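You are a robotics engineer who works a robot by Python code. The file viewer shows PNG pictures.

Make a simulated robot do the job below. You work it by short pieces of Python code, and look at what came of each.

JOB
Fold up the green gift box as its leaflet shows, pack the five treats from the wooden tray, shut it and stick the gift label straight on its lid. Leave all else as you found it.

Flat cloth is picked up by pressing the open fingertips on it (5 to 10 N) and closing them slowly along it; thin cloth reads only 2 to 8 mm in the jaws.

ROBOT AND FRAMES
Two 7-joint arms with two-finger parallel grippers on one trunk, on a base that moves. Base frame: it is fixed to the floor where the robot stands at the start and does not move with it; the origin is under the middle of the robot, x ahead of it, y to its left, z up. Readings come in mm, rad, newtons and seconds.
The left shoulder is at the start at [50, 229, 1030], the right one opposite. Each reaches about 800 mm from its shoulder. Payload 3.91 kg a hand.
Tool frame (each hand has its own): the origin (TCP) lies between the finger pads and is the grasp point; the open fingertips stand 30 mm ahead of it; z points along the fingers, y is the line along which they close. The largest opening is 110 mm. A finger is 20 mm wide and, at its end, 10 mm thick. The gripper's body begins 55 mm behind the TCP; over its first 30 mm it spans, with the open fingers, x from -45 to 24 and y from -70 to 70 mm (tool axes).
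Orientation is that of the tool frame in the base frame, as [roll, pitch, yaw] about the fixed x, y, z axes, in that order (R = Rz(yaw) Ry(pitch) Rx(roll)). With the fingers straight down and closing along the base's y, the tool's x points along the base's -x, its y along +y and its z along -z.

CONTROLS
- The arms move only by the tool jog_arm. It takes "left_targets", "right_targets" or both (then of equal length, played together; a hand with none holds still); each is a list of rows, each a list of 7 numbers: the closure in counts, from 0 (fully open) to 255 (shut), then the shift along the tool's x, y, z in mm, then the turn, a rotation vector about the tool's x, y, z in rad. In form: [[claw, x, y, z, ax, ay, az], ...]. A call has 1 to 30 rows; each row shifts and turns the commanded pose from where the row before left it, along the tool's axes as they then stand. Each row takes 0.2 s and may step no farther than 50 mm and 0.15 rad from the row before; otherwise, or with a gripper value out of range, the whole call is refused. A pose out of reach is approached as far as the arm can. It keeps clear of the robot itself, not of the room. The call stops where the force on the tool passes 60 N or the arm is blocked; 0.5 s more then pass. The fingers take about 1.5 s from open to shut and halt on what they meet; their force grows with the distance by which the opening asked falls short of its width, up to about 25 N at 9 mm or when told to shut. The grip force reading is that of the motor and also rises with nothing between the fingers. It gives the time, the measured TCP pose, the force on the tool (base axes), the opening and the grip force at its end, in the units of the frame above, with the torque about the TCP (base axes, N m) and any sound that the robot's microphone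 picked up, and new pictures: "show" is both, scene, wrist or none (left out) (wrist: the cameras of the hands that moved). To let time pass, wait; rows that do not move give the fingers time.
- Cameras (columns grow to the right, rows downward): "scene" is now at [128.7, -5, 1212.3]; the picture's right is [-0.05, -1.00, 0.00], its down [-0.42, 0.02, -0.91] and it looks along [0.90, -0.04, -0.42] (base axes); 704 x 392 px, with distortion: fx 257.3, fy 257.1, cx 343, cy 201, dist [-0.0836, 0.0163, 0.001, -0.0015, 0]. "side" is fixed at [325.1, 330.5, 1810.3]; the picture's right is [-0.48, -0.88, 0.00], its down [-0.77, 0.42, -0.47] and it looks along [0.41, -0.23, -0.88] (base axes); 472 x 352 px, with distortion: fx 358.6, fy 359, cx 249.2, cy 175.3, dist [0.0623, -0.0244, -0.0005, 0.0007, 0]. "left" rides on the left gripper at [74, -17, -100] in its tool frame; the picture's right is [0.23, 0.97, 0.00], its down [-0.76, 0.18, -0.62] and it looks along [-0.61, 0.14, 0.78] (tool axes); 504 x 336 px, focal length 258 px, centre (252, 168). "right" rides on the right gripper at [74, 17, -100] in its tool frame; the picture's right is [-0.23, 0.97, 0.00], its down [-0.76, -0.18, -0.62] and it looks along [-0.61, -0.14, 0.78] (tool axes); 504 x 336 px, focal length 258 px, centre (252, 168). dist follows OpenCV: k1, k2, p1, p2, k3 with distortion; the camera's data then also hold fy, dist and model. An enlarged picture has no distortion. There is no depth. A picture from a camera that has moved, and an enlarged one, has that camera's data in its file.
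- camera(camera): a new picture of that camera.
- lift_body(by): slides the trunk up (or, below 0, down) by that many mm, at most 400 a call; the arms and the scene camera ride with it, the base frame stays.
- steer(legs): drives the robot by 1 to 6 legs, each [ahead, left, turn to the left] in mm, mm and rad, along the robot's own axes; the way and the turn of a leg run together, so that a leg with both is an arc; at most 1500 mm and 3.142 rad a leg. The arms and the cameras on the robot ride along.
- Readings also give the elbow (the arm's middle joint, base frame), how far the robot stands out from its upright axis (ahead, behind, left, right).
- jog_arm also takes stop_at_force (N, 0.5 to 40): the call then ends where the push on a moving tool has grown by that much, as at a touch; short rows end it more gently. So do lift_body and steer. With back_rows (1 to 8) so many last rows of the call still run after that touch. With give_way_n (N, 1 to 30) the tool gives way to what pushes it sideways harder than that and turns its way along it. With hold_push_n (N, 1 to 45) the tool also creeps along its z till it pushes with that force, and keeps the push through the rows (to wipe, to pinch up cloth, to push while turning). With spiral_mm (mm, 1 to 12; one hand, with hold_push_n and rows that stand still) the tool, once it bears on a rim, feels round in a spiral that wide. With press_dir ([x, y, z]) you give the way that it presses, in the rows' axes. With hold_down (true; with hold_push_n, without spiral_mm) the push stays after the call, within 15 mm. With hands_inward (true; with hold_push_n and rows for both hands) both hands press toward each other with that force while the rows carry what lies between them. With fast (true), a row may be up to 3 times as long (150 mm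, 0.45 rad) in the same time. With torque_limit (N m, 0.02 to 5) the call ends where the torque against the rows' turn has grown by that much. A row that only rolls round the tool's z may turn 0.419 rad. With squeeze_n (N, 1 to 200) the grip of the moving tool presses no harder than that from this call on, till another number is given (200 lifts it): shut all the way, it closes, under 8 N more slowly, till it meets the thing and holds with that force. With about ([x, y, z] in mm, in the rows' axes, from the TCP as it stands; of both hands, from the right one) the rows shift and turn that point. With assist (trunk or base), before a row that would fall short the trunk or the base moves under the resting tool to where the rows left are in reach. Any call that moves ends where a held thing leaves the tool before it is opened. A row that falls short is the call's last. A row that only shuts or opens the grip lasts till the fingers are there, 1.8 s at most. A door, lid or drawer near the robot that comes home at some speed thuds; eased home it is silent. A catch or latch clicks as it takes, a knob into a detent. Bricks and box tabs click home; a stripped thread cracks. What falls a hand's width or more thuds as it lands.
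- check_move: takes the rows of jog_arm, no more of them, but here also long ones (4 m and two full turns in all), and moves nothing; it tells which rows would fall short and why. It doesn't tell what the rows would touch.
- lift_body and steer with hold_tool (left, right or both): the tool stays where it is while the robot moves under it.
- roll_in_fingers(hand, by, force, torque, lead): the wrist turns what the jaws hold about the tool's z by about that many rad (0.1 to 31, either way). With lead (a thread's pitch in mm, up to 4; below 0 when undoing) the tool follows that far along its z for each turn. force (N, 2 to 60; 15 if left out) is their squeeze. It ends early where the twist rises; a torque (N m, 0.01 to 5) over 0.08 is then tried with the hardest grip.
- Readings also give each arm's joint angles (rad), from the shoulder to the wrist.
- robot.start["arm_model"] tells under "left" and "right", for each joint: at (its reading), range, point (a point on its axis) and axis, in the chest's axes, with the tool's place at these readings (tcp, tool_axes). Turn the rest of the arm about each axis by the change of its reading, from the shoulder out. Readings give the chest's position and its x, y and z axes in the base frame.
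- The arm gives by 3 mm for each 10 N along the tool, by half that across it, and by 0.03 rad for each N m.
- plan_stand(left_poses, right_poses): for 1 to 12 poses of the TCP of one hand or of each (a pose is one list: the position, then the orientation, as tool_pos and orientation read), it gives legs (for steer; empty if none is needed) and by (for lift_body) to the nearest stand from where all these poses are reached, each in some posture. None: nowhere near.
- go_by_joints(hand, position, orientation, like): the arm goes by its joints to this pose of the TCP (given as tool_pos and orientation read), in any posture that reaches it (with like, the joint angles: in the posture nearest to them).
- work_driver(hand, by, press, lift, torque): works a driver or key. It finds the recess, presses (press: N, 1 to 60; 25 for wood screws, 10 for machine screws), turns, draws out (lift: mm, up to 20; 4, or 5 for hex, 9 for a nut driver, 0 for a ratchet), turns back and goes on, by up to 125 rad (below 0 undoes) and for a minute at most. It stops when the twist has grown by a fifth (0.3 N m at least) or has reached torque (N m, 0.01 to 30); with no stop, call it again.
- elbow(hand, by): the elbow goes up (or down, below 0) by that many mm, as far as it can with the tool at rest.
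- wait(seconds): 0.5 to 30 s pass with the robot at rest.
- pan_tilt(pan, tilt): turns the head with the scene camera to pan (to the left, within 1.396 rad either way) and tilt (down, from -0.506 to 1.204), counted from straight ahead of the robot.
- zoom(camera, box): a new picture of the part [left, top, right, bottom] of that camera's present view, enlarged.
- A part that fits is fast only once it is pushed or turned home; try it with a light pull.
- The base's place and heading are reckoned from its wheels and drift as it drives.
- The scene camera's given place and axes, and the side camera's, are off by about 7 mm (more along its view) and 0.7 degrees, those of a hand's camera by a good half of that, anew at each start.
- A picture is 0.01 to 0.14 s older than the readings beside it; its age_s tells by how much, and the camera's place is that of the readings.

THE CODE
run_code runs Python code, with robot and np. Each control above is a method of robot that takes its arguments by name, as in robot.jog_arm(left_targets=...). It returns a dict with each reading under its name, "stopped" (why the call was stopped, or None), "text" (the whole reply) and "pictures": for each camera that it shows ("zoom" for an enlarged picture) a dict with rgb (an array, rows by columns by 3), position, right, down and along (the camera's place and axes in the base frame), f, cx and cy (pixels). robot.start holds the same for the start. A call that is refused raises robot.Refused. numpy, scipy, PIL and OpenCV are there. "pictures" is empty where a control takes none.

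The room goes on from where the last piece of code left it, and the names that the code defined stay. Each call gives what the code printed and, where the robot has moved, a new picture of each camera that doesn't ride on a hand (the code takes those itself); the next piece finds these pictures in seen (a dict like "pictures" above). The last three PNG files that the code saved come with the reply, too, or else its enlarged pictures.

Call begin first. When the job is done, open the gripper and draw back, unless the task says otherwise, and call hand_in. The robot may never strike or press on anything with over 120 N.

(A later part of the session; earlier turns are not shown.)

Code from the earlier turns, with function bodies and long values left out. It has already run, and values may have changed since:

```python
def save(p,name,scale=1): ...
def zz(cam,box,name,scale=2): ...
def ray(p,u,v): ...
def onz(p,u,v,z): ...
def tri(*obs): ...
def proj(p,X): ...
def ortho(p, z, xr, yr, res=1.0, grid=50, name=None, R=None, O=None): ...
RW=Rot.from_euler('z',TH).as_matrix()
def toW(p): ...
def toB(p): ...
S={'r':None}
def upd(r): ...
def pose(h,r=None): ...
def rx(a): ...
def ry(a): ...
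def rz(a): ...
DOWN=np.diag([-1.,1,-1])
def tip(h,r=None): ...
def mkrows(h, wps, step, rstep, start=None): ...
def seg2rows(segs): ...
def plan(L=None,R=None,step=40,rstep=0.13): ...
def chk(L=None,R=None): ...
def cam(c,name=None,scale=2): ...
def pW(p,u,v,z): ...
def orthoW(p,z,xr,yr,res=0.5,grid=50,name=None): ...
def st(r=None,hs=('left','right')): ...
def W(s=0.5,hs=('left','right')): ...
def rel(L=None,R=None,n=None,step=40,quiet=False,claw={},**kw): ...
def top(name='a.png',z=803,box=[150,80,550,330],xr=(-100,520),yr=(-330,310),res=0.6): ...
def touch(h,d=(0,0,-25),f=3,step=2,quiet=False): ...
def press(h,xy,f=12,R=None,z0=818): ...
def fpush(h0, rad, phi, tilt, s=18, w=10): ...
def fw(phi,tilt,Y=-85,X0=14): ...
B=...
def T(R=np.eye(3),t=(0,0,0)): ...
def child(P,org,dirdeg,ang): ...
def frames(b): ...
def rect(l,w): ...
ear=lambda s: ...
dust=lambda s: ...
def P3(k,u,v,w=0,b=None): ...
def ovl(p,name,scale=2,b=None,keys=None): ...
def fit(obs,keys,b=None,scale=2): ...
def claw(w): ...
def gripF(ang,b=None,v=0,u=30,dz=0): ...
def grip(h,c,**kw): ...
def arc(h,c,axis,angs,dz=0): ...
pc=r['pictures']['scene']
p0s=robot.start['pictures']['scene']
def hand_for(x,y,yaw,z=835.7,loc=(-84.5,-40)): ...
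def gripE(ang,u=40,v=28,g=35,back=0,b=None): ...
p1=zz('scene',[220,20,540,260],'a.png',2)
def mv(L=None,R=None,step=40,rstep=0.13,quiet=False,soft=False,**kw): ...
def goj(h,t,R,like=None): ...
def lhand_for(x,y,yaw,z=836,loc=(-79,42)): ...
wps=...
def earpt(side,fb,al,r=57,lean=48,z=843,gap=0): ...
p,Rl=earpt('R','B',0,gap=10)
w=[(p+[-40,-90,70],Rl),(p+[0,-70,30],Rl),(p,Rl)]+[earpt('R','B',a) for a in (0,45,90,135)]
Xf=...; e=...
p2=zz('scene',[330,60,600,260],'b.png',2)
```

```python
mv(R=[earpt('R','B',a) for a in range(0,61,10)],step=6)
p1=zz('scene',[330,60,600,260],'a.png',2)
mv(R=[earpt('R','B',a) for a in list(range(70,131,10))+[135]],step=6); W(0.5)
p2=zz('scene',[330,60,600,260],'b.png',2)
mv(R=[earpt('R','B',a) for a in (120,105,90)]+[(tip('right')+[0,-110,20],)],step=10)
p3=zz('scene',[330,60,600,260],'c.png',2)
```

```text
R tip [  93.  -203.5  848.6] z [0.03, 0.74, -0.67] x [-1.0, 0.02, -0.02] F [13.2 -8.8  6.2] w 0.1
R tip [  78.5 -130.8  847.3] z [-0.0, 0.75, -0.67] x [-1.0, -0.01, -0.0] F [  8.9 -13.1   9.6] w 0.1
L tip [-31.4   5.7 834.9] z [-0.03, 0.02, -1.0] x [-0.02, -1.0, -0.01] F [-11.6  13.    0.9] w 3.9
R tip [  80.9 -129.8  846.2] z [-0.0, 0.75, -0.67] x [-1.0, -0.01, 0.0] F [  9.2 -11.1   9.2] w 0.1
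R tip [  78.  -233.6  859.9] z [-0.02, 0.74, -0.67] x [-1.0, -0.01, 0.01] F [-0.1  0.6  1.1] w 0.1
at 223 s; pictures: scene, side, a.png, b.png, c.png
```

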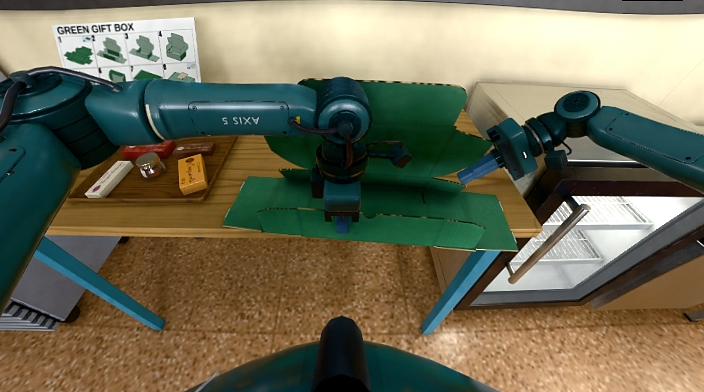

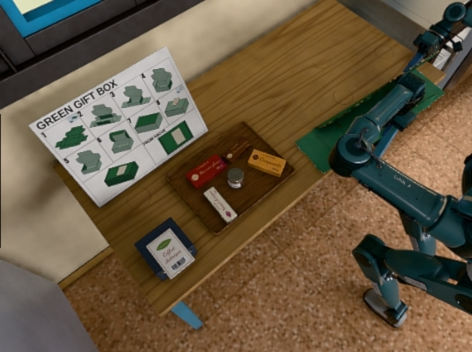

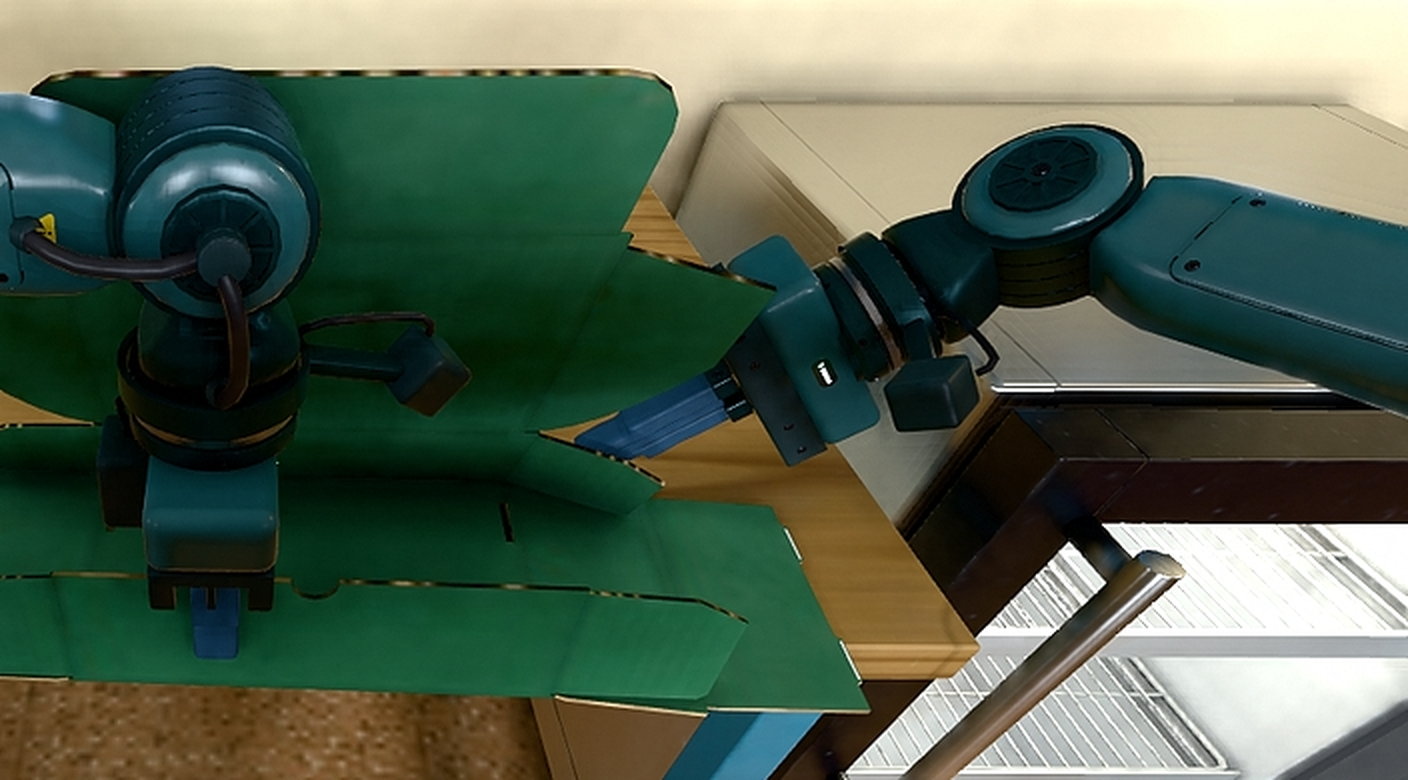

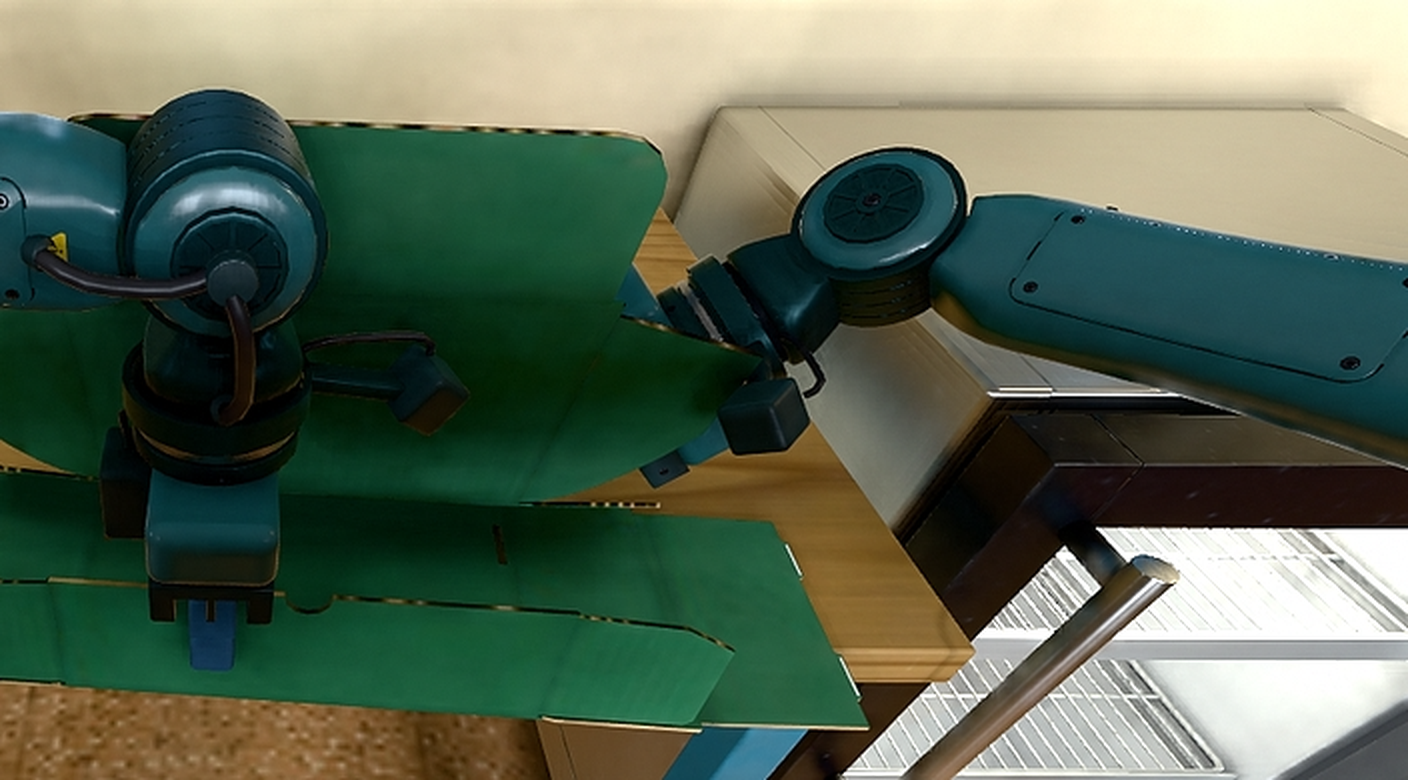

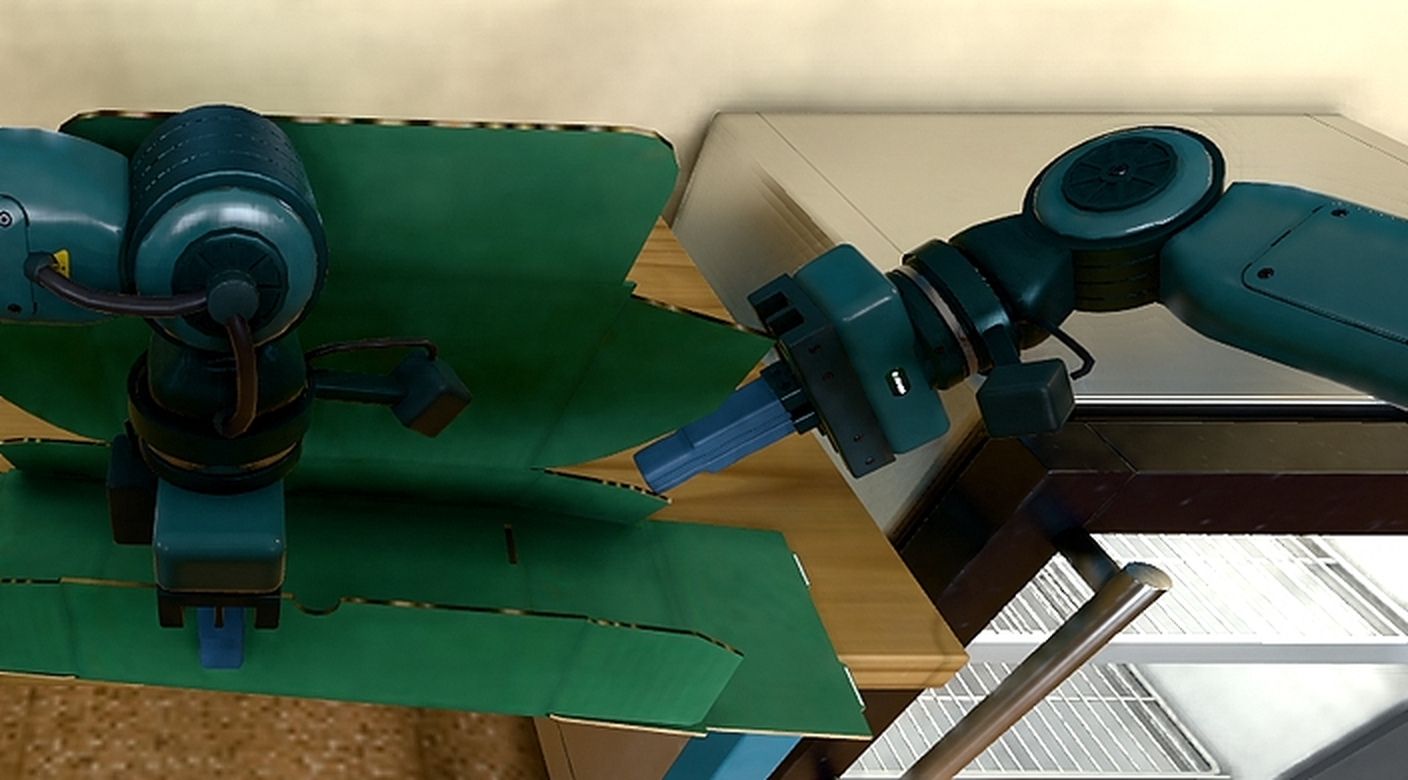

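```python
mv(R=[(tip('right')+[15,-70,35],)],step=10); W(1)
p2=zz('scene',[190,40,560,300],'a.png',2)
p3=zz('side',[280,20,460,200],'b.png',2)
pr=cam('right','c.png')
print(S['r']['chest position'])
```

```text
R tip [  92.7 -303.2  895.2] z [-0.02, 0.74, -0.67] x [-1.0, -0.01, 0.02] F [ 0.  -0.9 -0.6] w 0.1
L tip [-25.8   3.3 836.3] z [0.0, 0.0, -1.0] x [-0.0, -1.0, -0.0] F [-0.6 -0.3 -0.3] w 2.4
R tip [  92.4 -303.1  895.2] z [-0.02, 0.74, -0.67] x [-1.0, -0.01, 0.02] F [-0.3  1.1 -1. ] w 0.1
[321.3, -465.4, 1034.8]
at 226 s; pictures: scene, side, a.png, b.png, c.png
```

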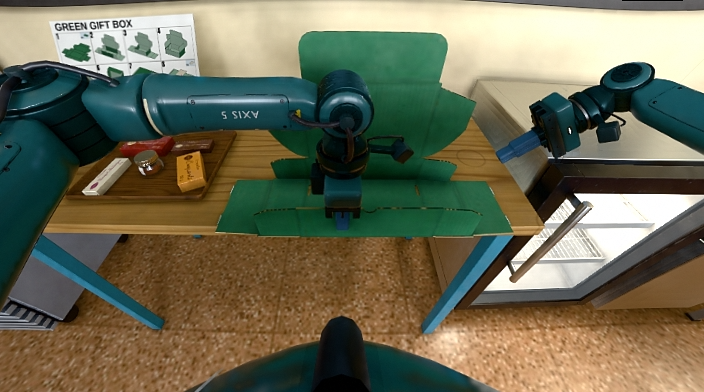

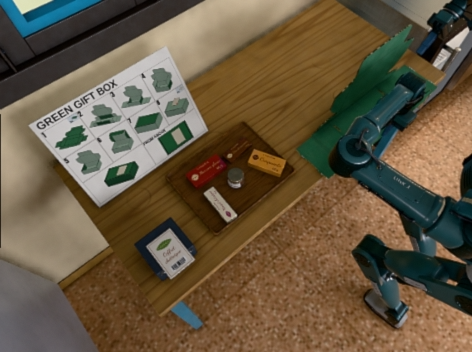

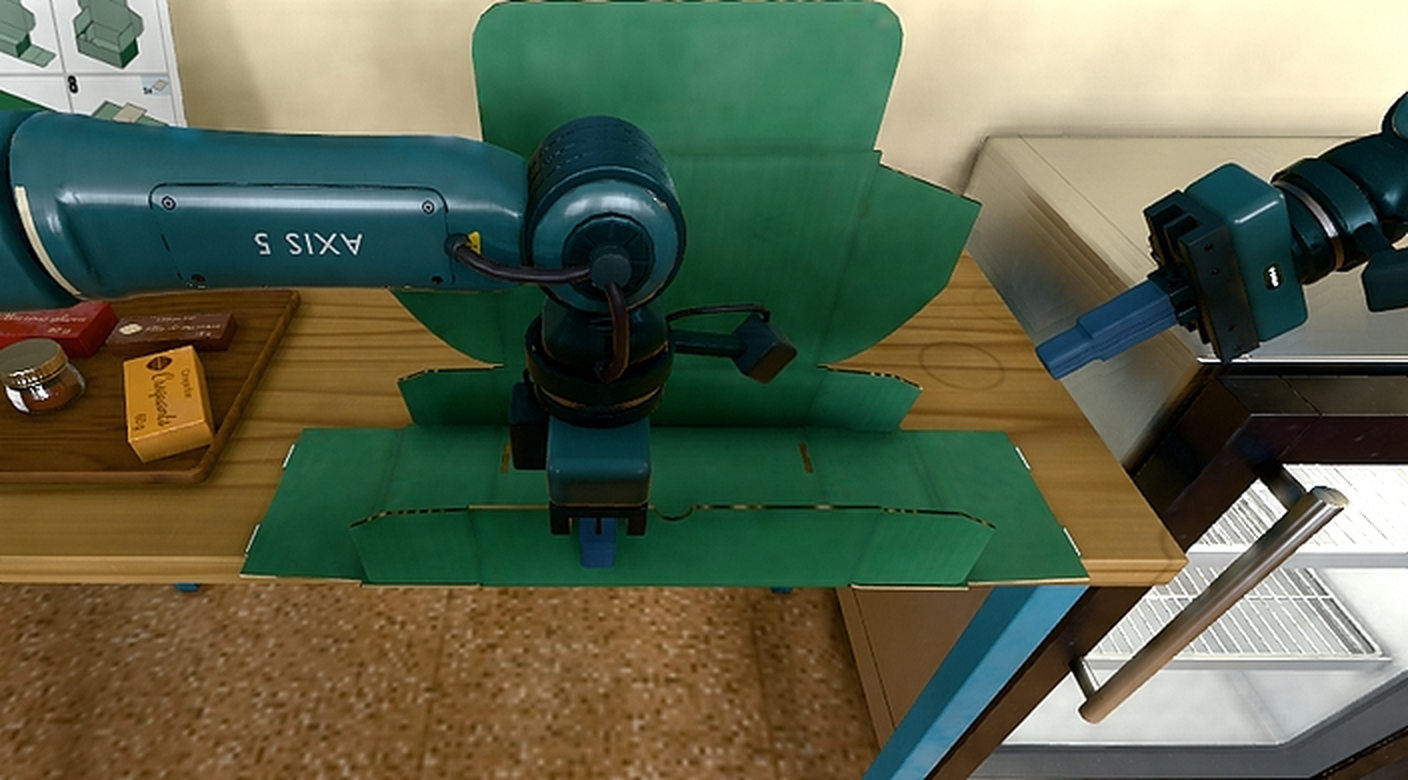

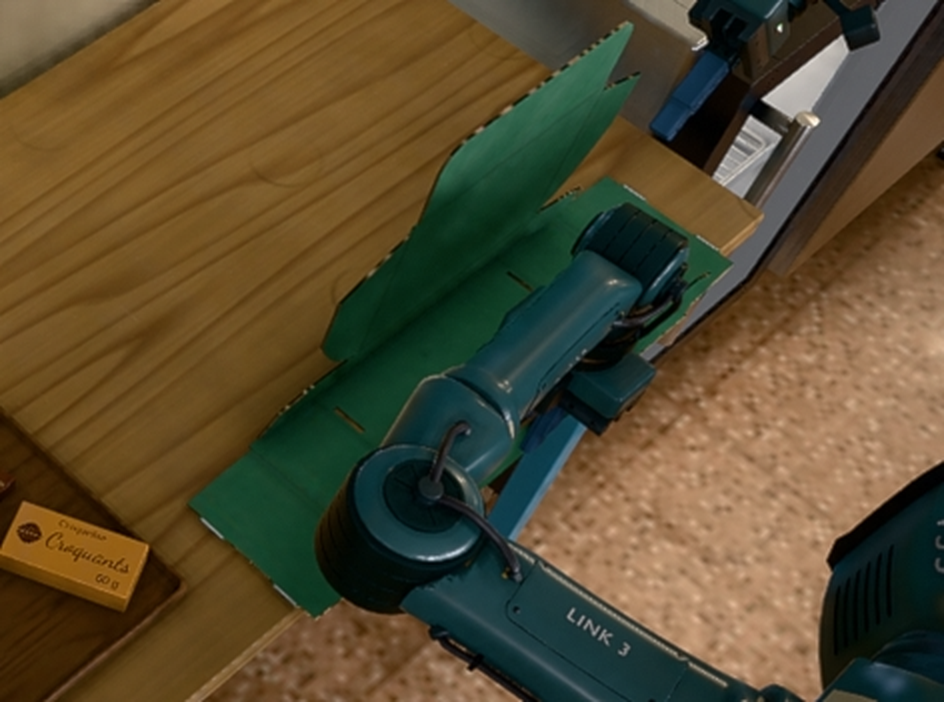

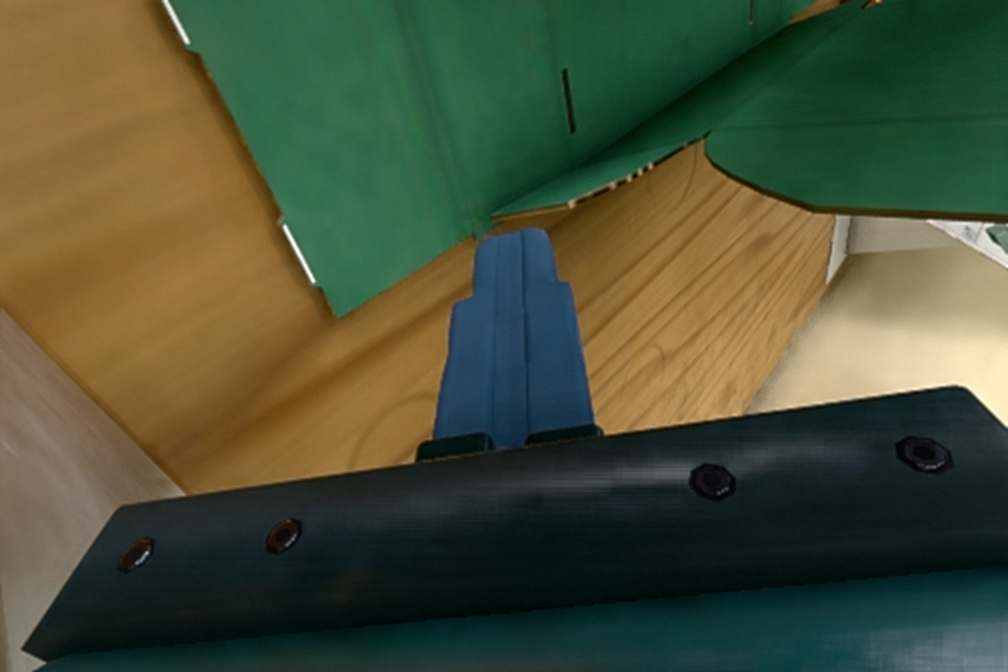

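```python
B.update(fit([(p2,'iL',(76,75),(241,575)),(p2,'iL',(76,-75),(303,430)),(p2,'iR',(76,-75),(1089,578)),(p2,'iR',(76,75),(1007,433)),(p2,'lid',(155,-110),(881,150)),(p2,'BL',(75,-59),(398,381)),(p2,'BR',(75,59),(921,388)),(p2,'Bk',(79,-119),(832,367)),(p2,'dR',(71,126),(980,203))],['x','y','yaw','Bk','lid','BR','dR']))
Rl=rx(35)@DOWN
x0=B['x']+79
def backpush(ang,u=60): return ([x0+u*np.cos(np.radians(ang))-11.5,-125,802+u*np.sin(np.radians(ang))],Rl)
mv(R=[([70,-250,900],Rl),([80,-125,870],Rl),backpush(100)],step=20,quiet=True)
mv(R=[backpush(a) for a in (90,80,70)],step=5,stop_at_force=6); W(0.5,['right'])
p1=zz('side',[280,20,460,200],'a.png',2)
mv(R=[backpush(90),([70,-125,870],Rl),([70,-260,900],Rl)],step=10,quiet=True); W(1,['right'])
p2=zz('scene',[190,20,560,280],'b.png',2); B['Bk']=90; ovl(p2,'b.png')
```

```text
{'x': 56.1, 'y': -40.3, 'yaw': -0.2, 'Bk': 106.9, 'lid': -12.7, 'BR': 2.3, 'dR': -1.7} res mm [-0.1  1.1  3.3 -1.2  1.7  2.3 -3.5 -1.3 -1.4  0.8  0.9  1.3 -0.3  0.1 -4.1  0.7  3.2 -2.3]
R tip [ 143.3 -124.3  859.3] z [-0.0, 0.57, -0.82] x [-1.0, 0.0, 0.0] F [-1.4  0.   0.4] w 0.1
R tip [ 143.2 -124.3  859.3] z [-0.0, 0.57, -0.82] x [-1.0, 0.0, 0.0] F [-0.4  0.1  0.8] w 0.1
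R tip [  70.5 -261.5  898.5] z [-0.0, 0.57, -0.82] x [-1.0, 0.0, 0.0] F [ 0.9 -0.3  0.1] w 0.1
at 238 s; pictures: scene, side, a.png, b.png
```

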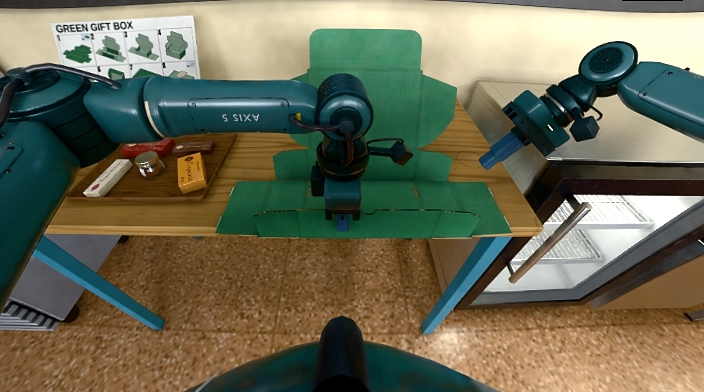

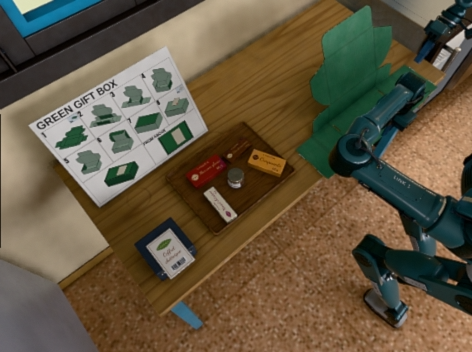

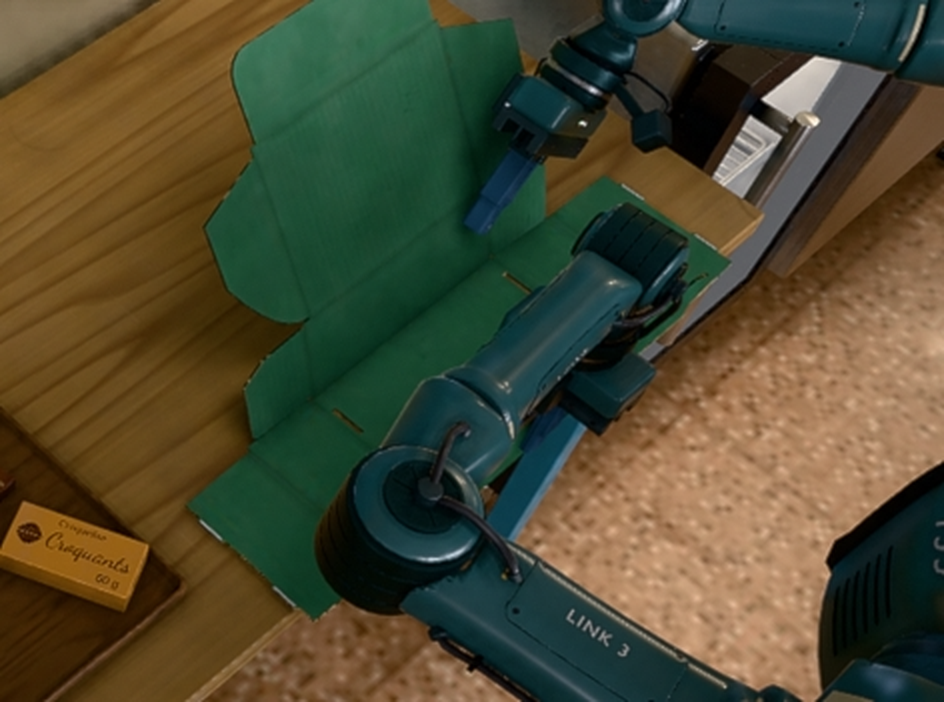

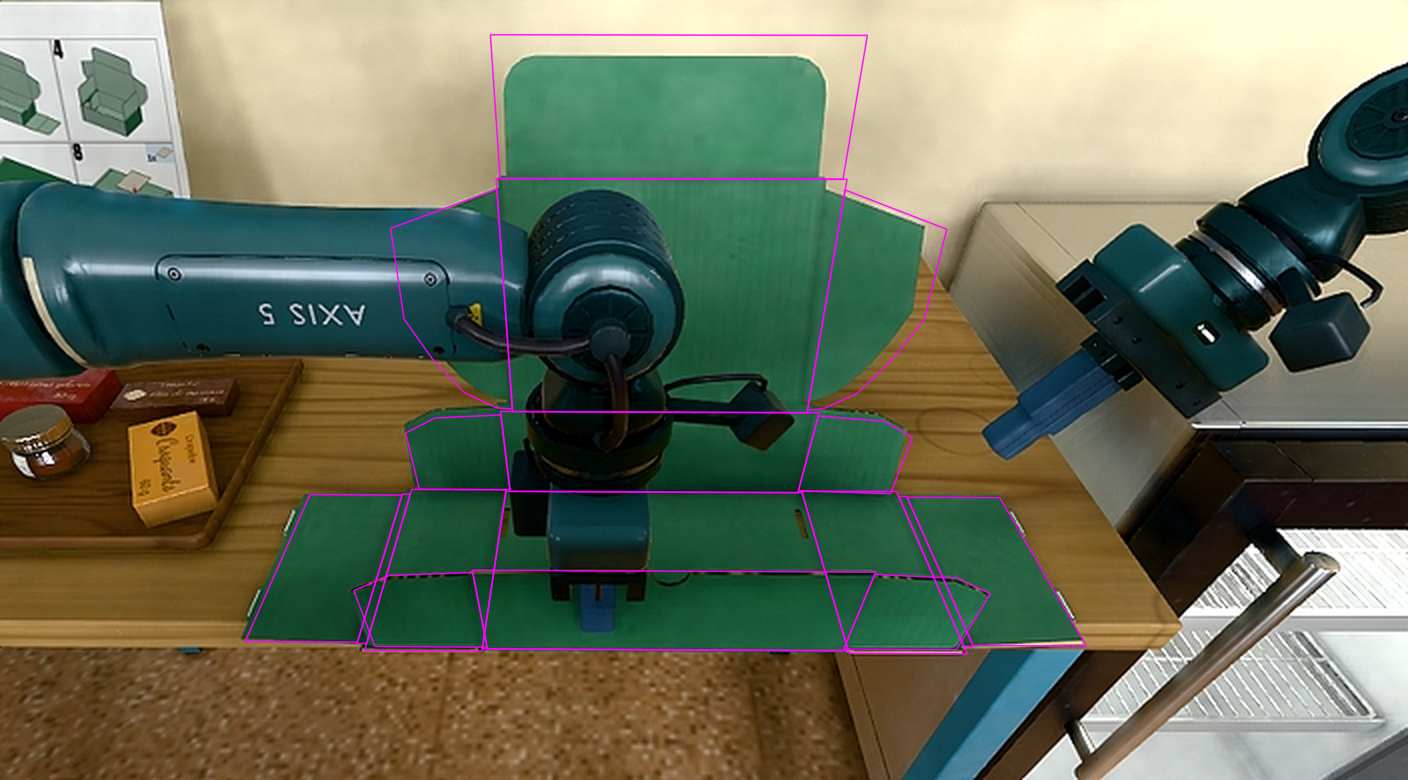

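```python
B.update(fit([(p2,'iL',(76,75),(247,637)),(p2,'iL',(76,-75),(307,494)),(p2,'iR',(76,-75),(1082,642)),(p2,'iR',(76,75),(1001,497)),(p2,'lid',(155,-110),(826,178)),(p2,'BL',(75,-59),(407,423)),(p2,'BL',(50,-73),(435,410)),(p2,'BR',(75,59),(908,430)),(p2,'BR',(50,73),(881,415)),(p2,'dR',(71,126),(924,226))],['x','y','yaw','Bk','lid','BR']))
p3=zz('side',[280,0,460,200],'a.png',2); 
bb=dict(B); bb['y']+=6; bb['x']-=2
ovl(p3,'a.png',b=bb)
pr=cam('right'); ovl(pr,'b.png')
```

```text
{'x': 58.2, 'y': -39.7, 'yaw': -0.5, 'Bk': 85.2, 'lid': -22.1, 'BR': 0.7} res mm [-1.5  0.3  2.9 -2.2  1.4  1.9 -2.4 -0.7  0.2 -0.9 -0.2  3.   0.9  0.8  0.3  0.4 -0.4 -0.7 -1.1 -1.6]
at 238 s; pictures: a.png, b.png
```

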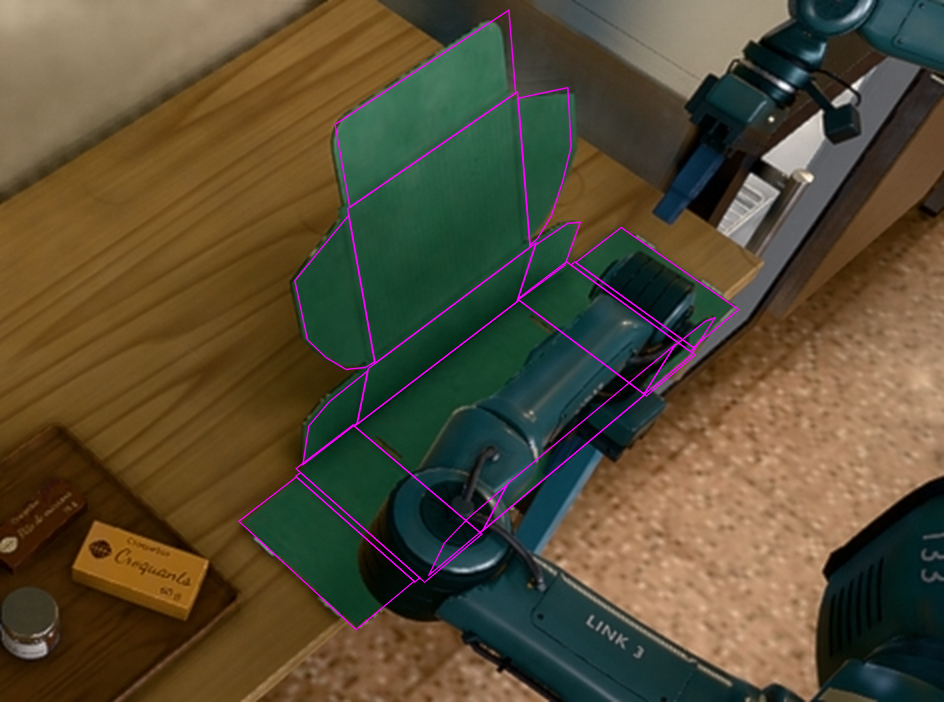

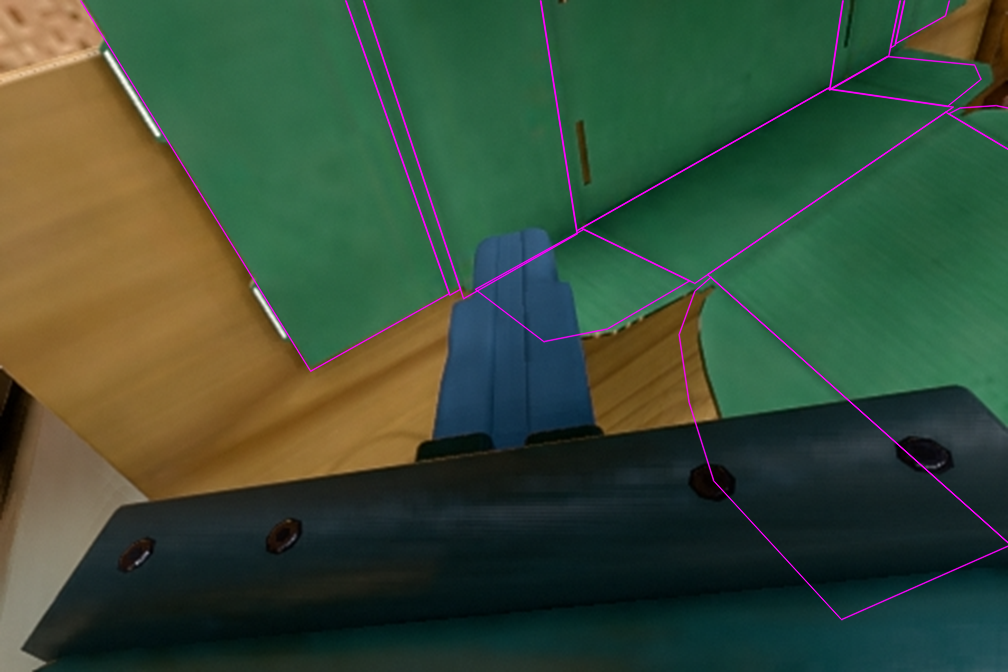

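```python
B.update(x=55,y=-40,yaw=-0.3)
p,Rl=earpt('R','F',0,gap=12,lean=40)
mv(R=[(p+[0,-60,60],Rl),(p,Rl)],step=20)
def sweep(h,wps,lim=6,step=6):
    k=h[0].upper()
    for w in wps:
        r=mv(**{k:w if isinstance(w,list) else [w]},step=step,quiet=True); F=np.array(r[h+'_contact_force'])@RW
        print(tip(h),'F',F, [l[:80] for l in r['text'].split('\n') if 'sound' in l or 'click' in l or 'heard' in l])
        if np.linalg.norm(F)>lim: print('FORCE LIMIT'); return False
    return True
ok=sweep('right',[[earpt('R','F',b,lean=40) for b in (a-10,a)] for a in (10,30,50,70,90)])
p1=zz('scene',[330,100,560,270],'a.png',2)
```

```text
R tip [ -48.4 -215.2  843.5] z [0.0, 0.64, -0.77] x [-1.0, -0.0, -0.0] F [-0.9  0.1 -0.4] w 0.1
[ -26.8 -216.8  842.2] F [-0.1 -0.4 -0.3] []
[  -7.3 -214.7  843.8] F [-1.7  1.  -0.9] []
[   9.  -207.   841.8] F [-0.6 -0.4 -0.3] []
[  26.6 -186.7  842.8] F [-0.7 -0.7 -0.2] []
[  31.4 -166.3  843.4] F [-2.3 -1.4  0.1] []
at 247 s; pictures: scene, side, a.png
```

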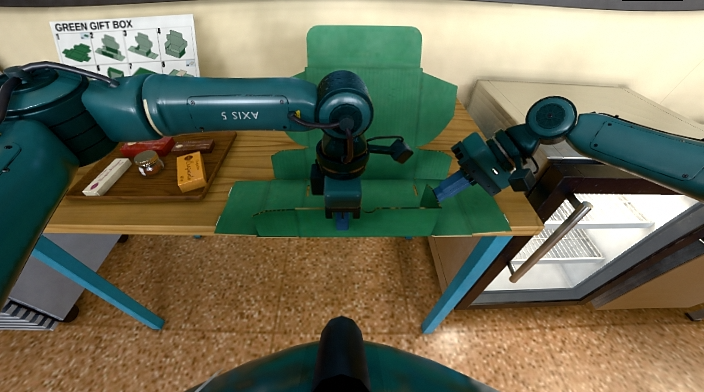

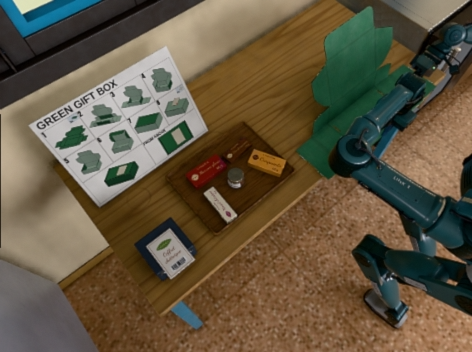

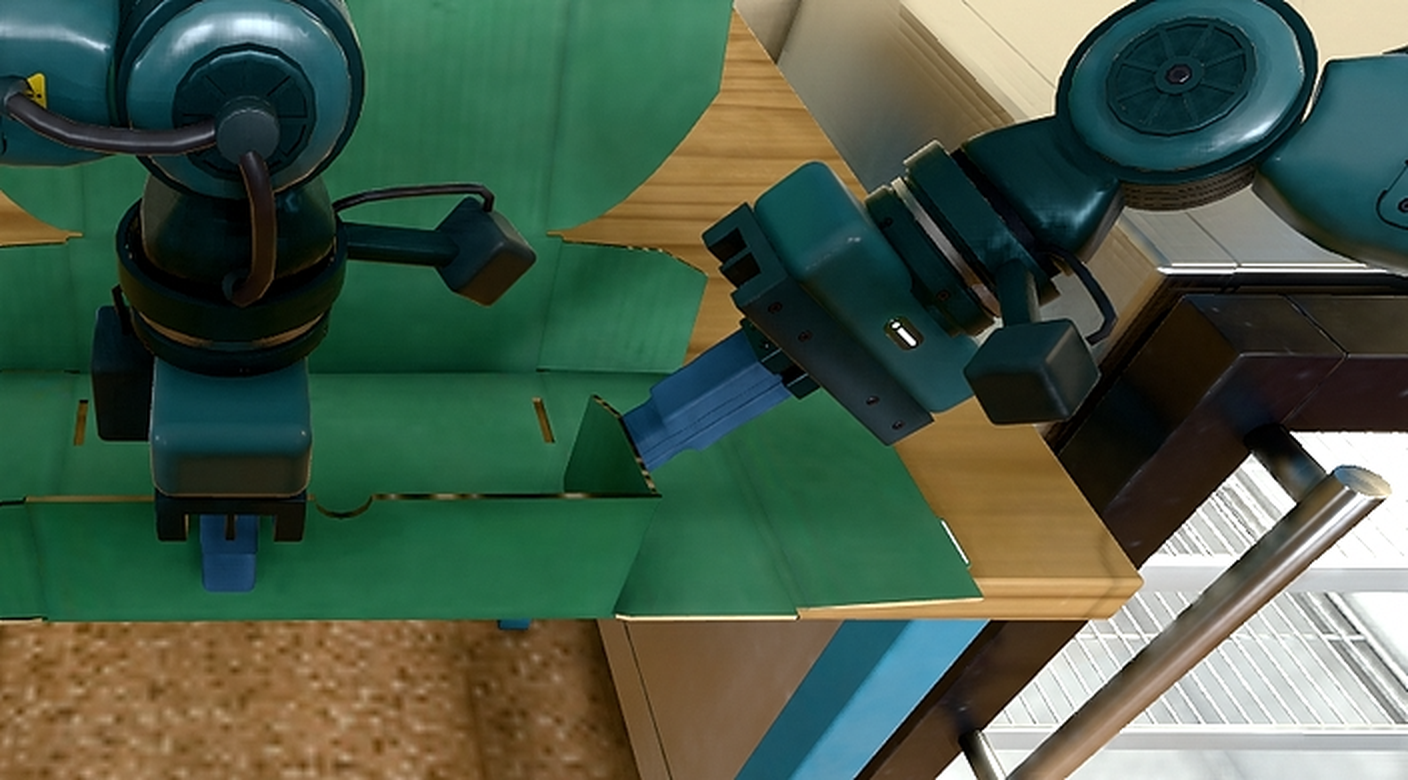

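```python
ok=sweep('right',[[earpt('R','F',b,lean=40) for b in (a-7,a)] for a in (105,120,135)])
W(0.5,['right'])
p1=zz('scene',[330,100,560,270],'a.png',2)
mv(R=[earpt('R','F',a,lean=40) for a in (120,105)]+[([35,-240,865],)],step=10); W(1,['right'])
p2=zz('scene',[330,100,560,270],'b.png',2); B['FR']=90; ovl(p2,'b.png',keys=['FR','F','base','oR','iR'])
pr=cam('right'); ovl(pr,'c.png',keys=['FR','F','base','oR','iR'])
```

```text
[  32.3 -154.9  842.5] F [-0.9 -0.4  0.6] []
[  30.9 -139.3  843. ] F [-0.7 -0.8 -0.6] []
[  25.3 -128.   843. ] F [ 0.  -2.8 -0.8] []
R tip [  25.4 -127.9  843.1] z [0.01, 0.64, -0.77] x [-1.0, 0.01, -0.0] F [-0.2 -1.8 -0.6] w 0.1
R tip [  35.1 -238.4  864.7] z [0.0, 0.64, -0.77] x [-1.0, 0.01, 0.0] F [ 0.7 -0.2  0.2] w 0.1
R tip [  35.  -238.   864.5] z [0.0, 0.64, -0.77] x [-1.0, 0.01, 0.0] F [-0.2  0.   0.8] w 0.1
at 255 s; pictures: scene, side, a.png, b.png, c.png
```

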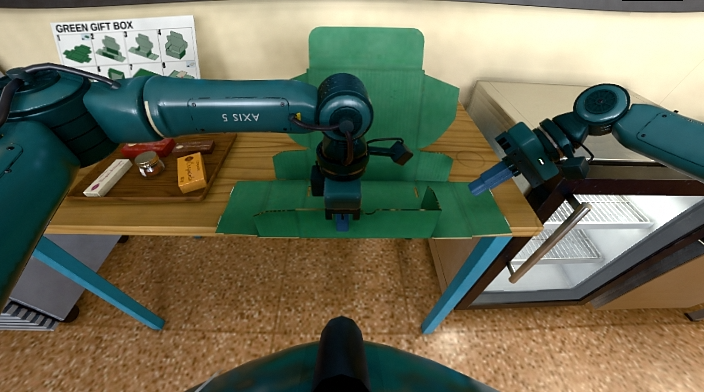

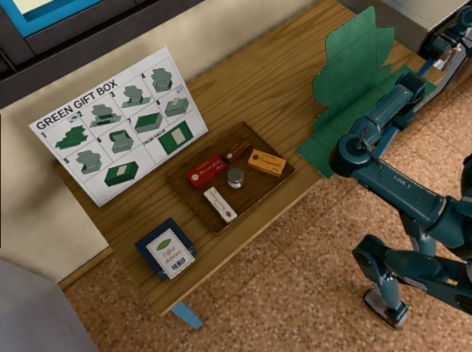

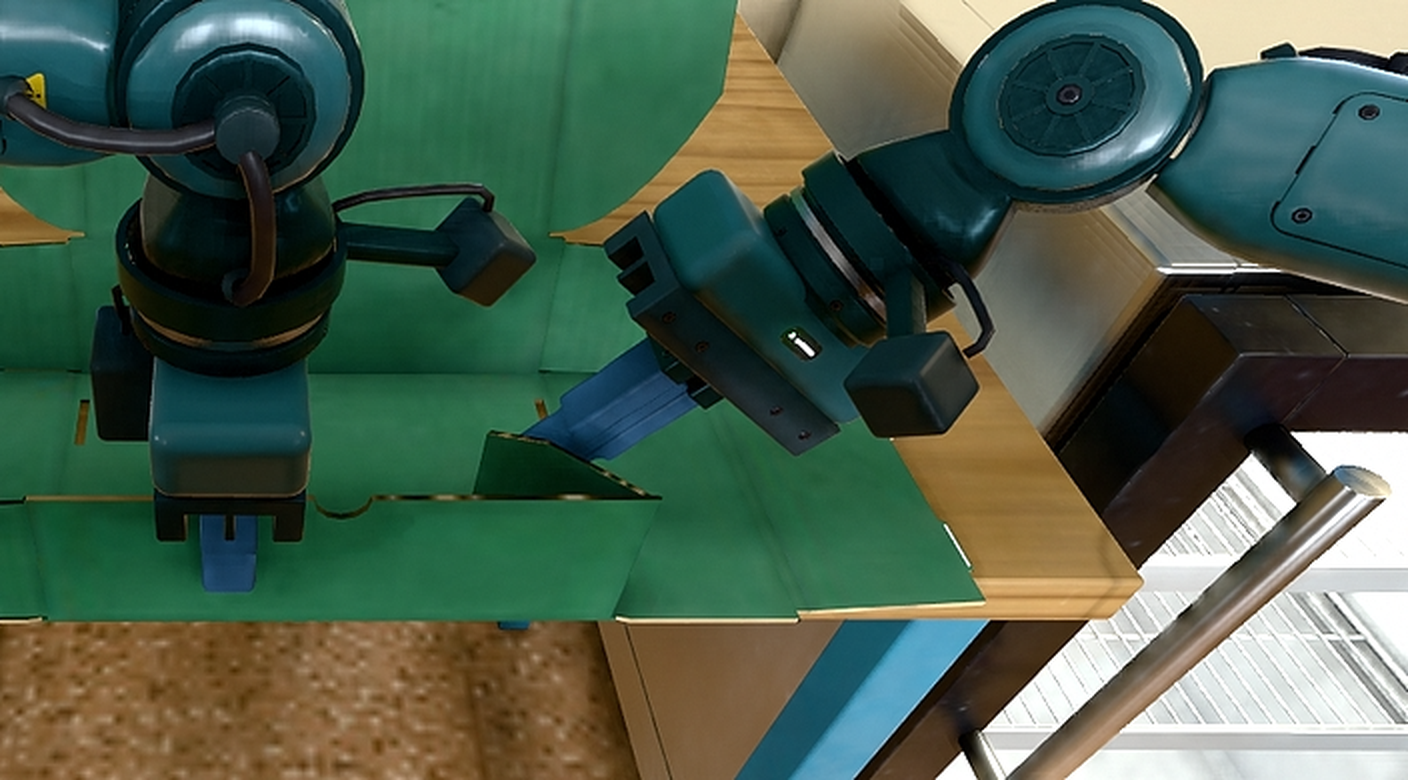

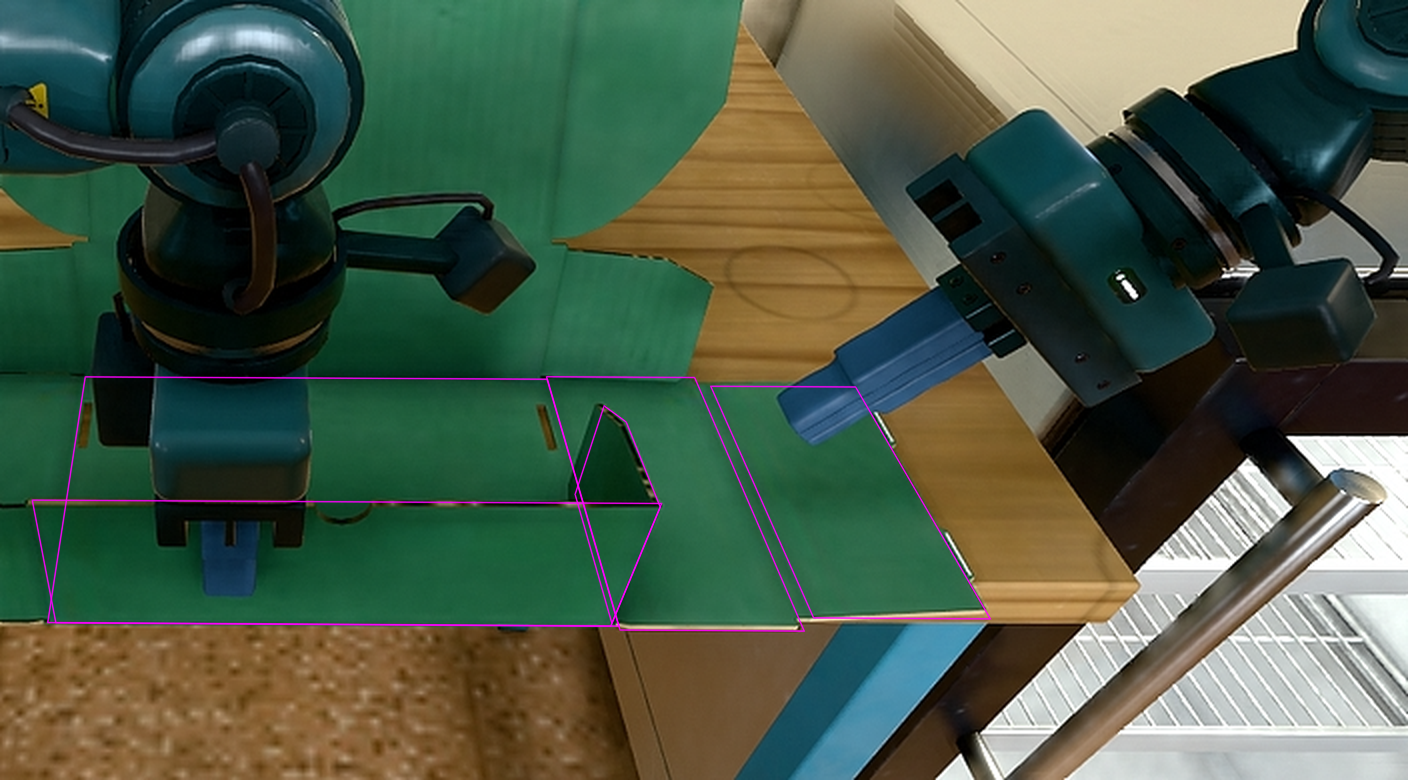

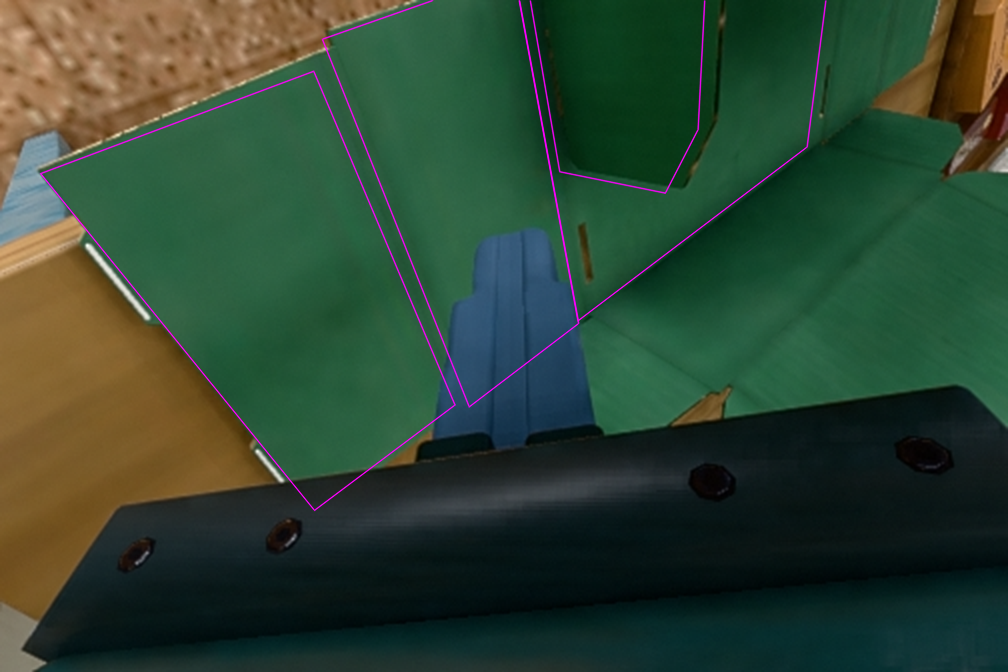

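```python
LF=rz(90)@DOWN
grip('left',claw(40))
mv(L=[([-26,3,905],LF),([60,15,905],LF,0)],quiet=True); robot.wait(seconds=1)
mv(L=[([63,15,820],LF)],step=10,stop_at_force=4)
press('left',(63.5,15),16,LF)
pl=cam('left'); ovl(pl,'a.png',keys=['FR','F','base','Bk','BR'])
p,Rl=earpt('R','B',0,gap=18,lean=48,z=835)
mv(R=[([60,-290,880],Rl),(p+[0,-70,30],Rl)],quiet=True); mv(R=[(p,Rl)],step=10,stop_at_force=4)
ok=sweep('right',[[earpt('R','B',b,z=835) for b in (a-7,a)] for a in (0,15,30,45)])
p1=zz('scene',[330,100,560,270],'b.png',2)
```

```text
L tip [ 62.8  15.2 821. ] z [0.0, 0.0, -1.0] x [0.0, -1.0, -0.0] F [ 0.3  0.  -0.2] w 109.4
L tip [ 64.   14.6 803.7] z [0.0, 0.0, -1.0] x [0.0, -1.0, -0.0] F [-0.8 -0.7 -0.4] w 109.4
  >> ['stopped in row 10 (left hand): the force on the tool changed by as much as was asked; the commanded pose now l']
L tip [ 62.6  14.8 803.2] z [0.0, 0.0, -1.0] x [0.0, -1.0, -0.0] F [-0.5  2.  14.8] w 109.4
R tip [ 162.1 -215.6  837.1] z [0.0, 0.74, -0.67] x [-1.0, 0.0, -0.0] F [-0.1 -0.5  0.3] w 0.1
[ 144.3 -216.1  835.3] F [ 0.4 -0.5  0.5] []
[ 130.1 -217.6  835.1] F [ 0.3  0.6 -0.2] []
[ 118.  -215.3  834.7] F [1.1 1.4 1.1] []
[ 100.8 -210.1  833.4] F [1.4 0.6 1.1] []
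at 278 s; pictures: scene, side, a.png, b.png
```

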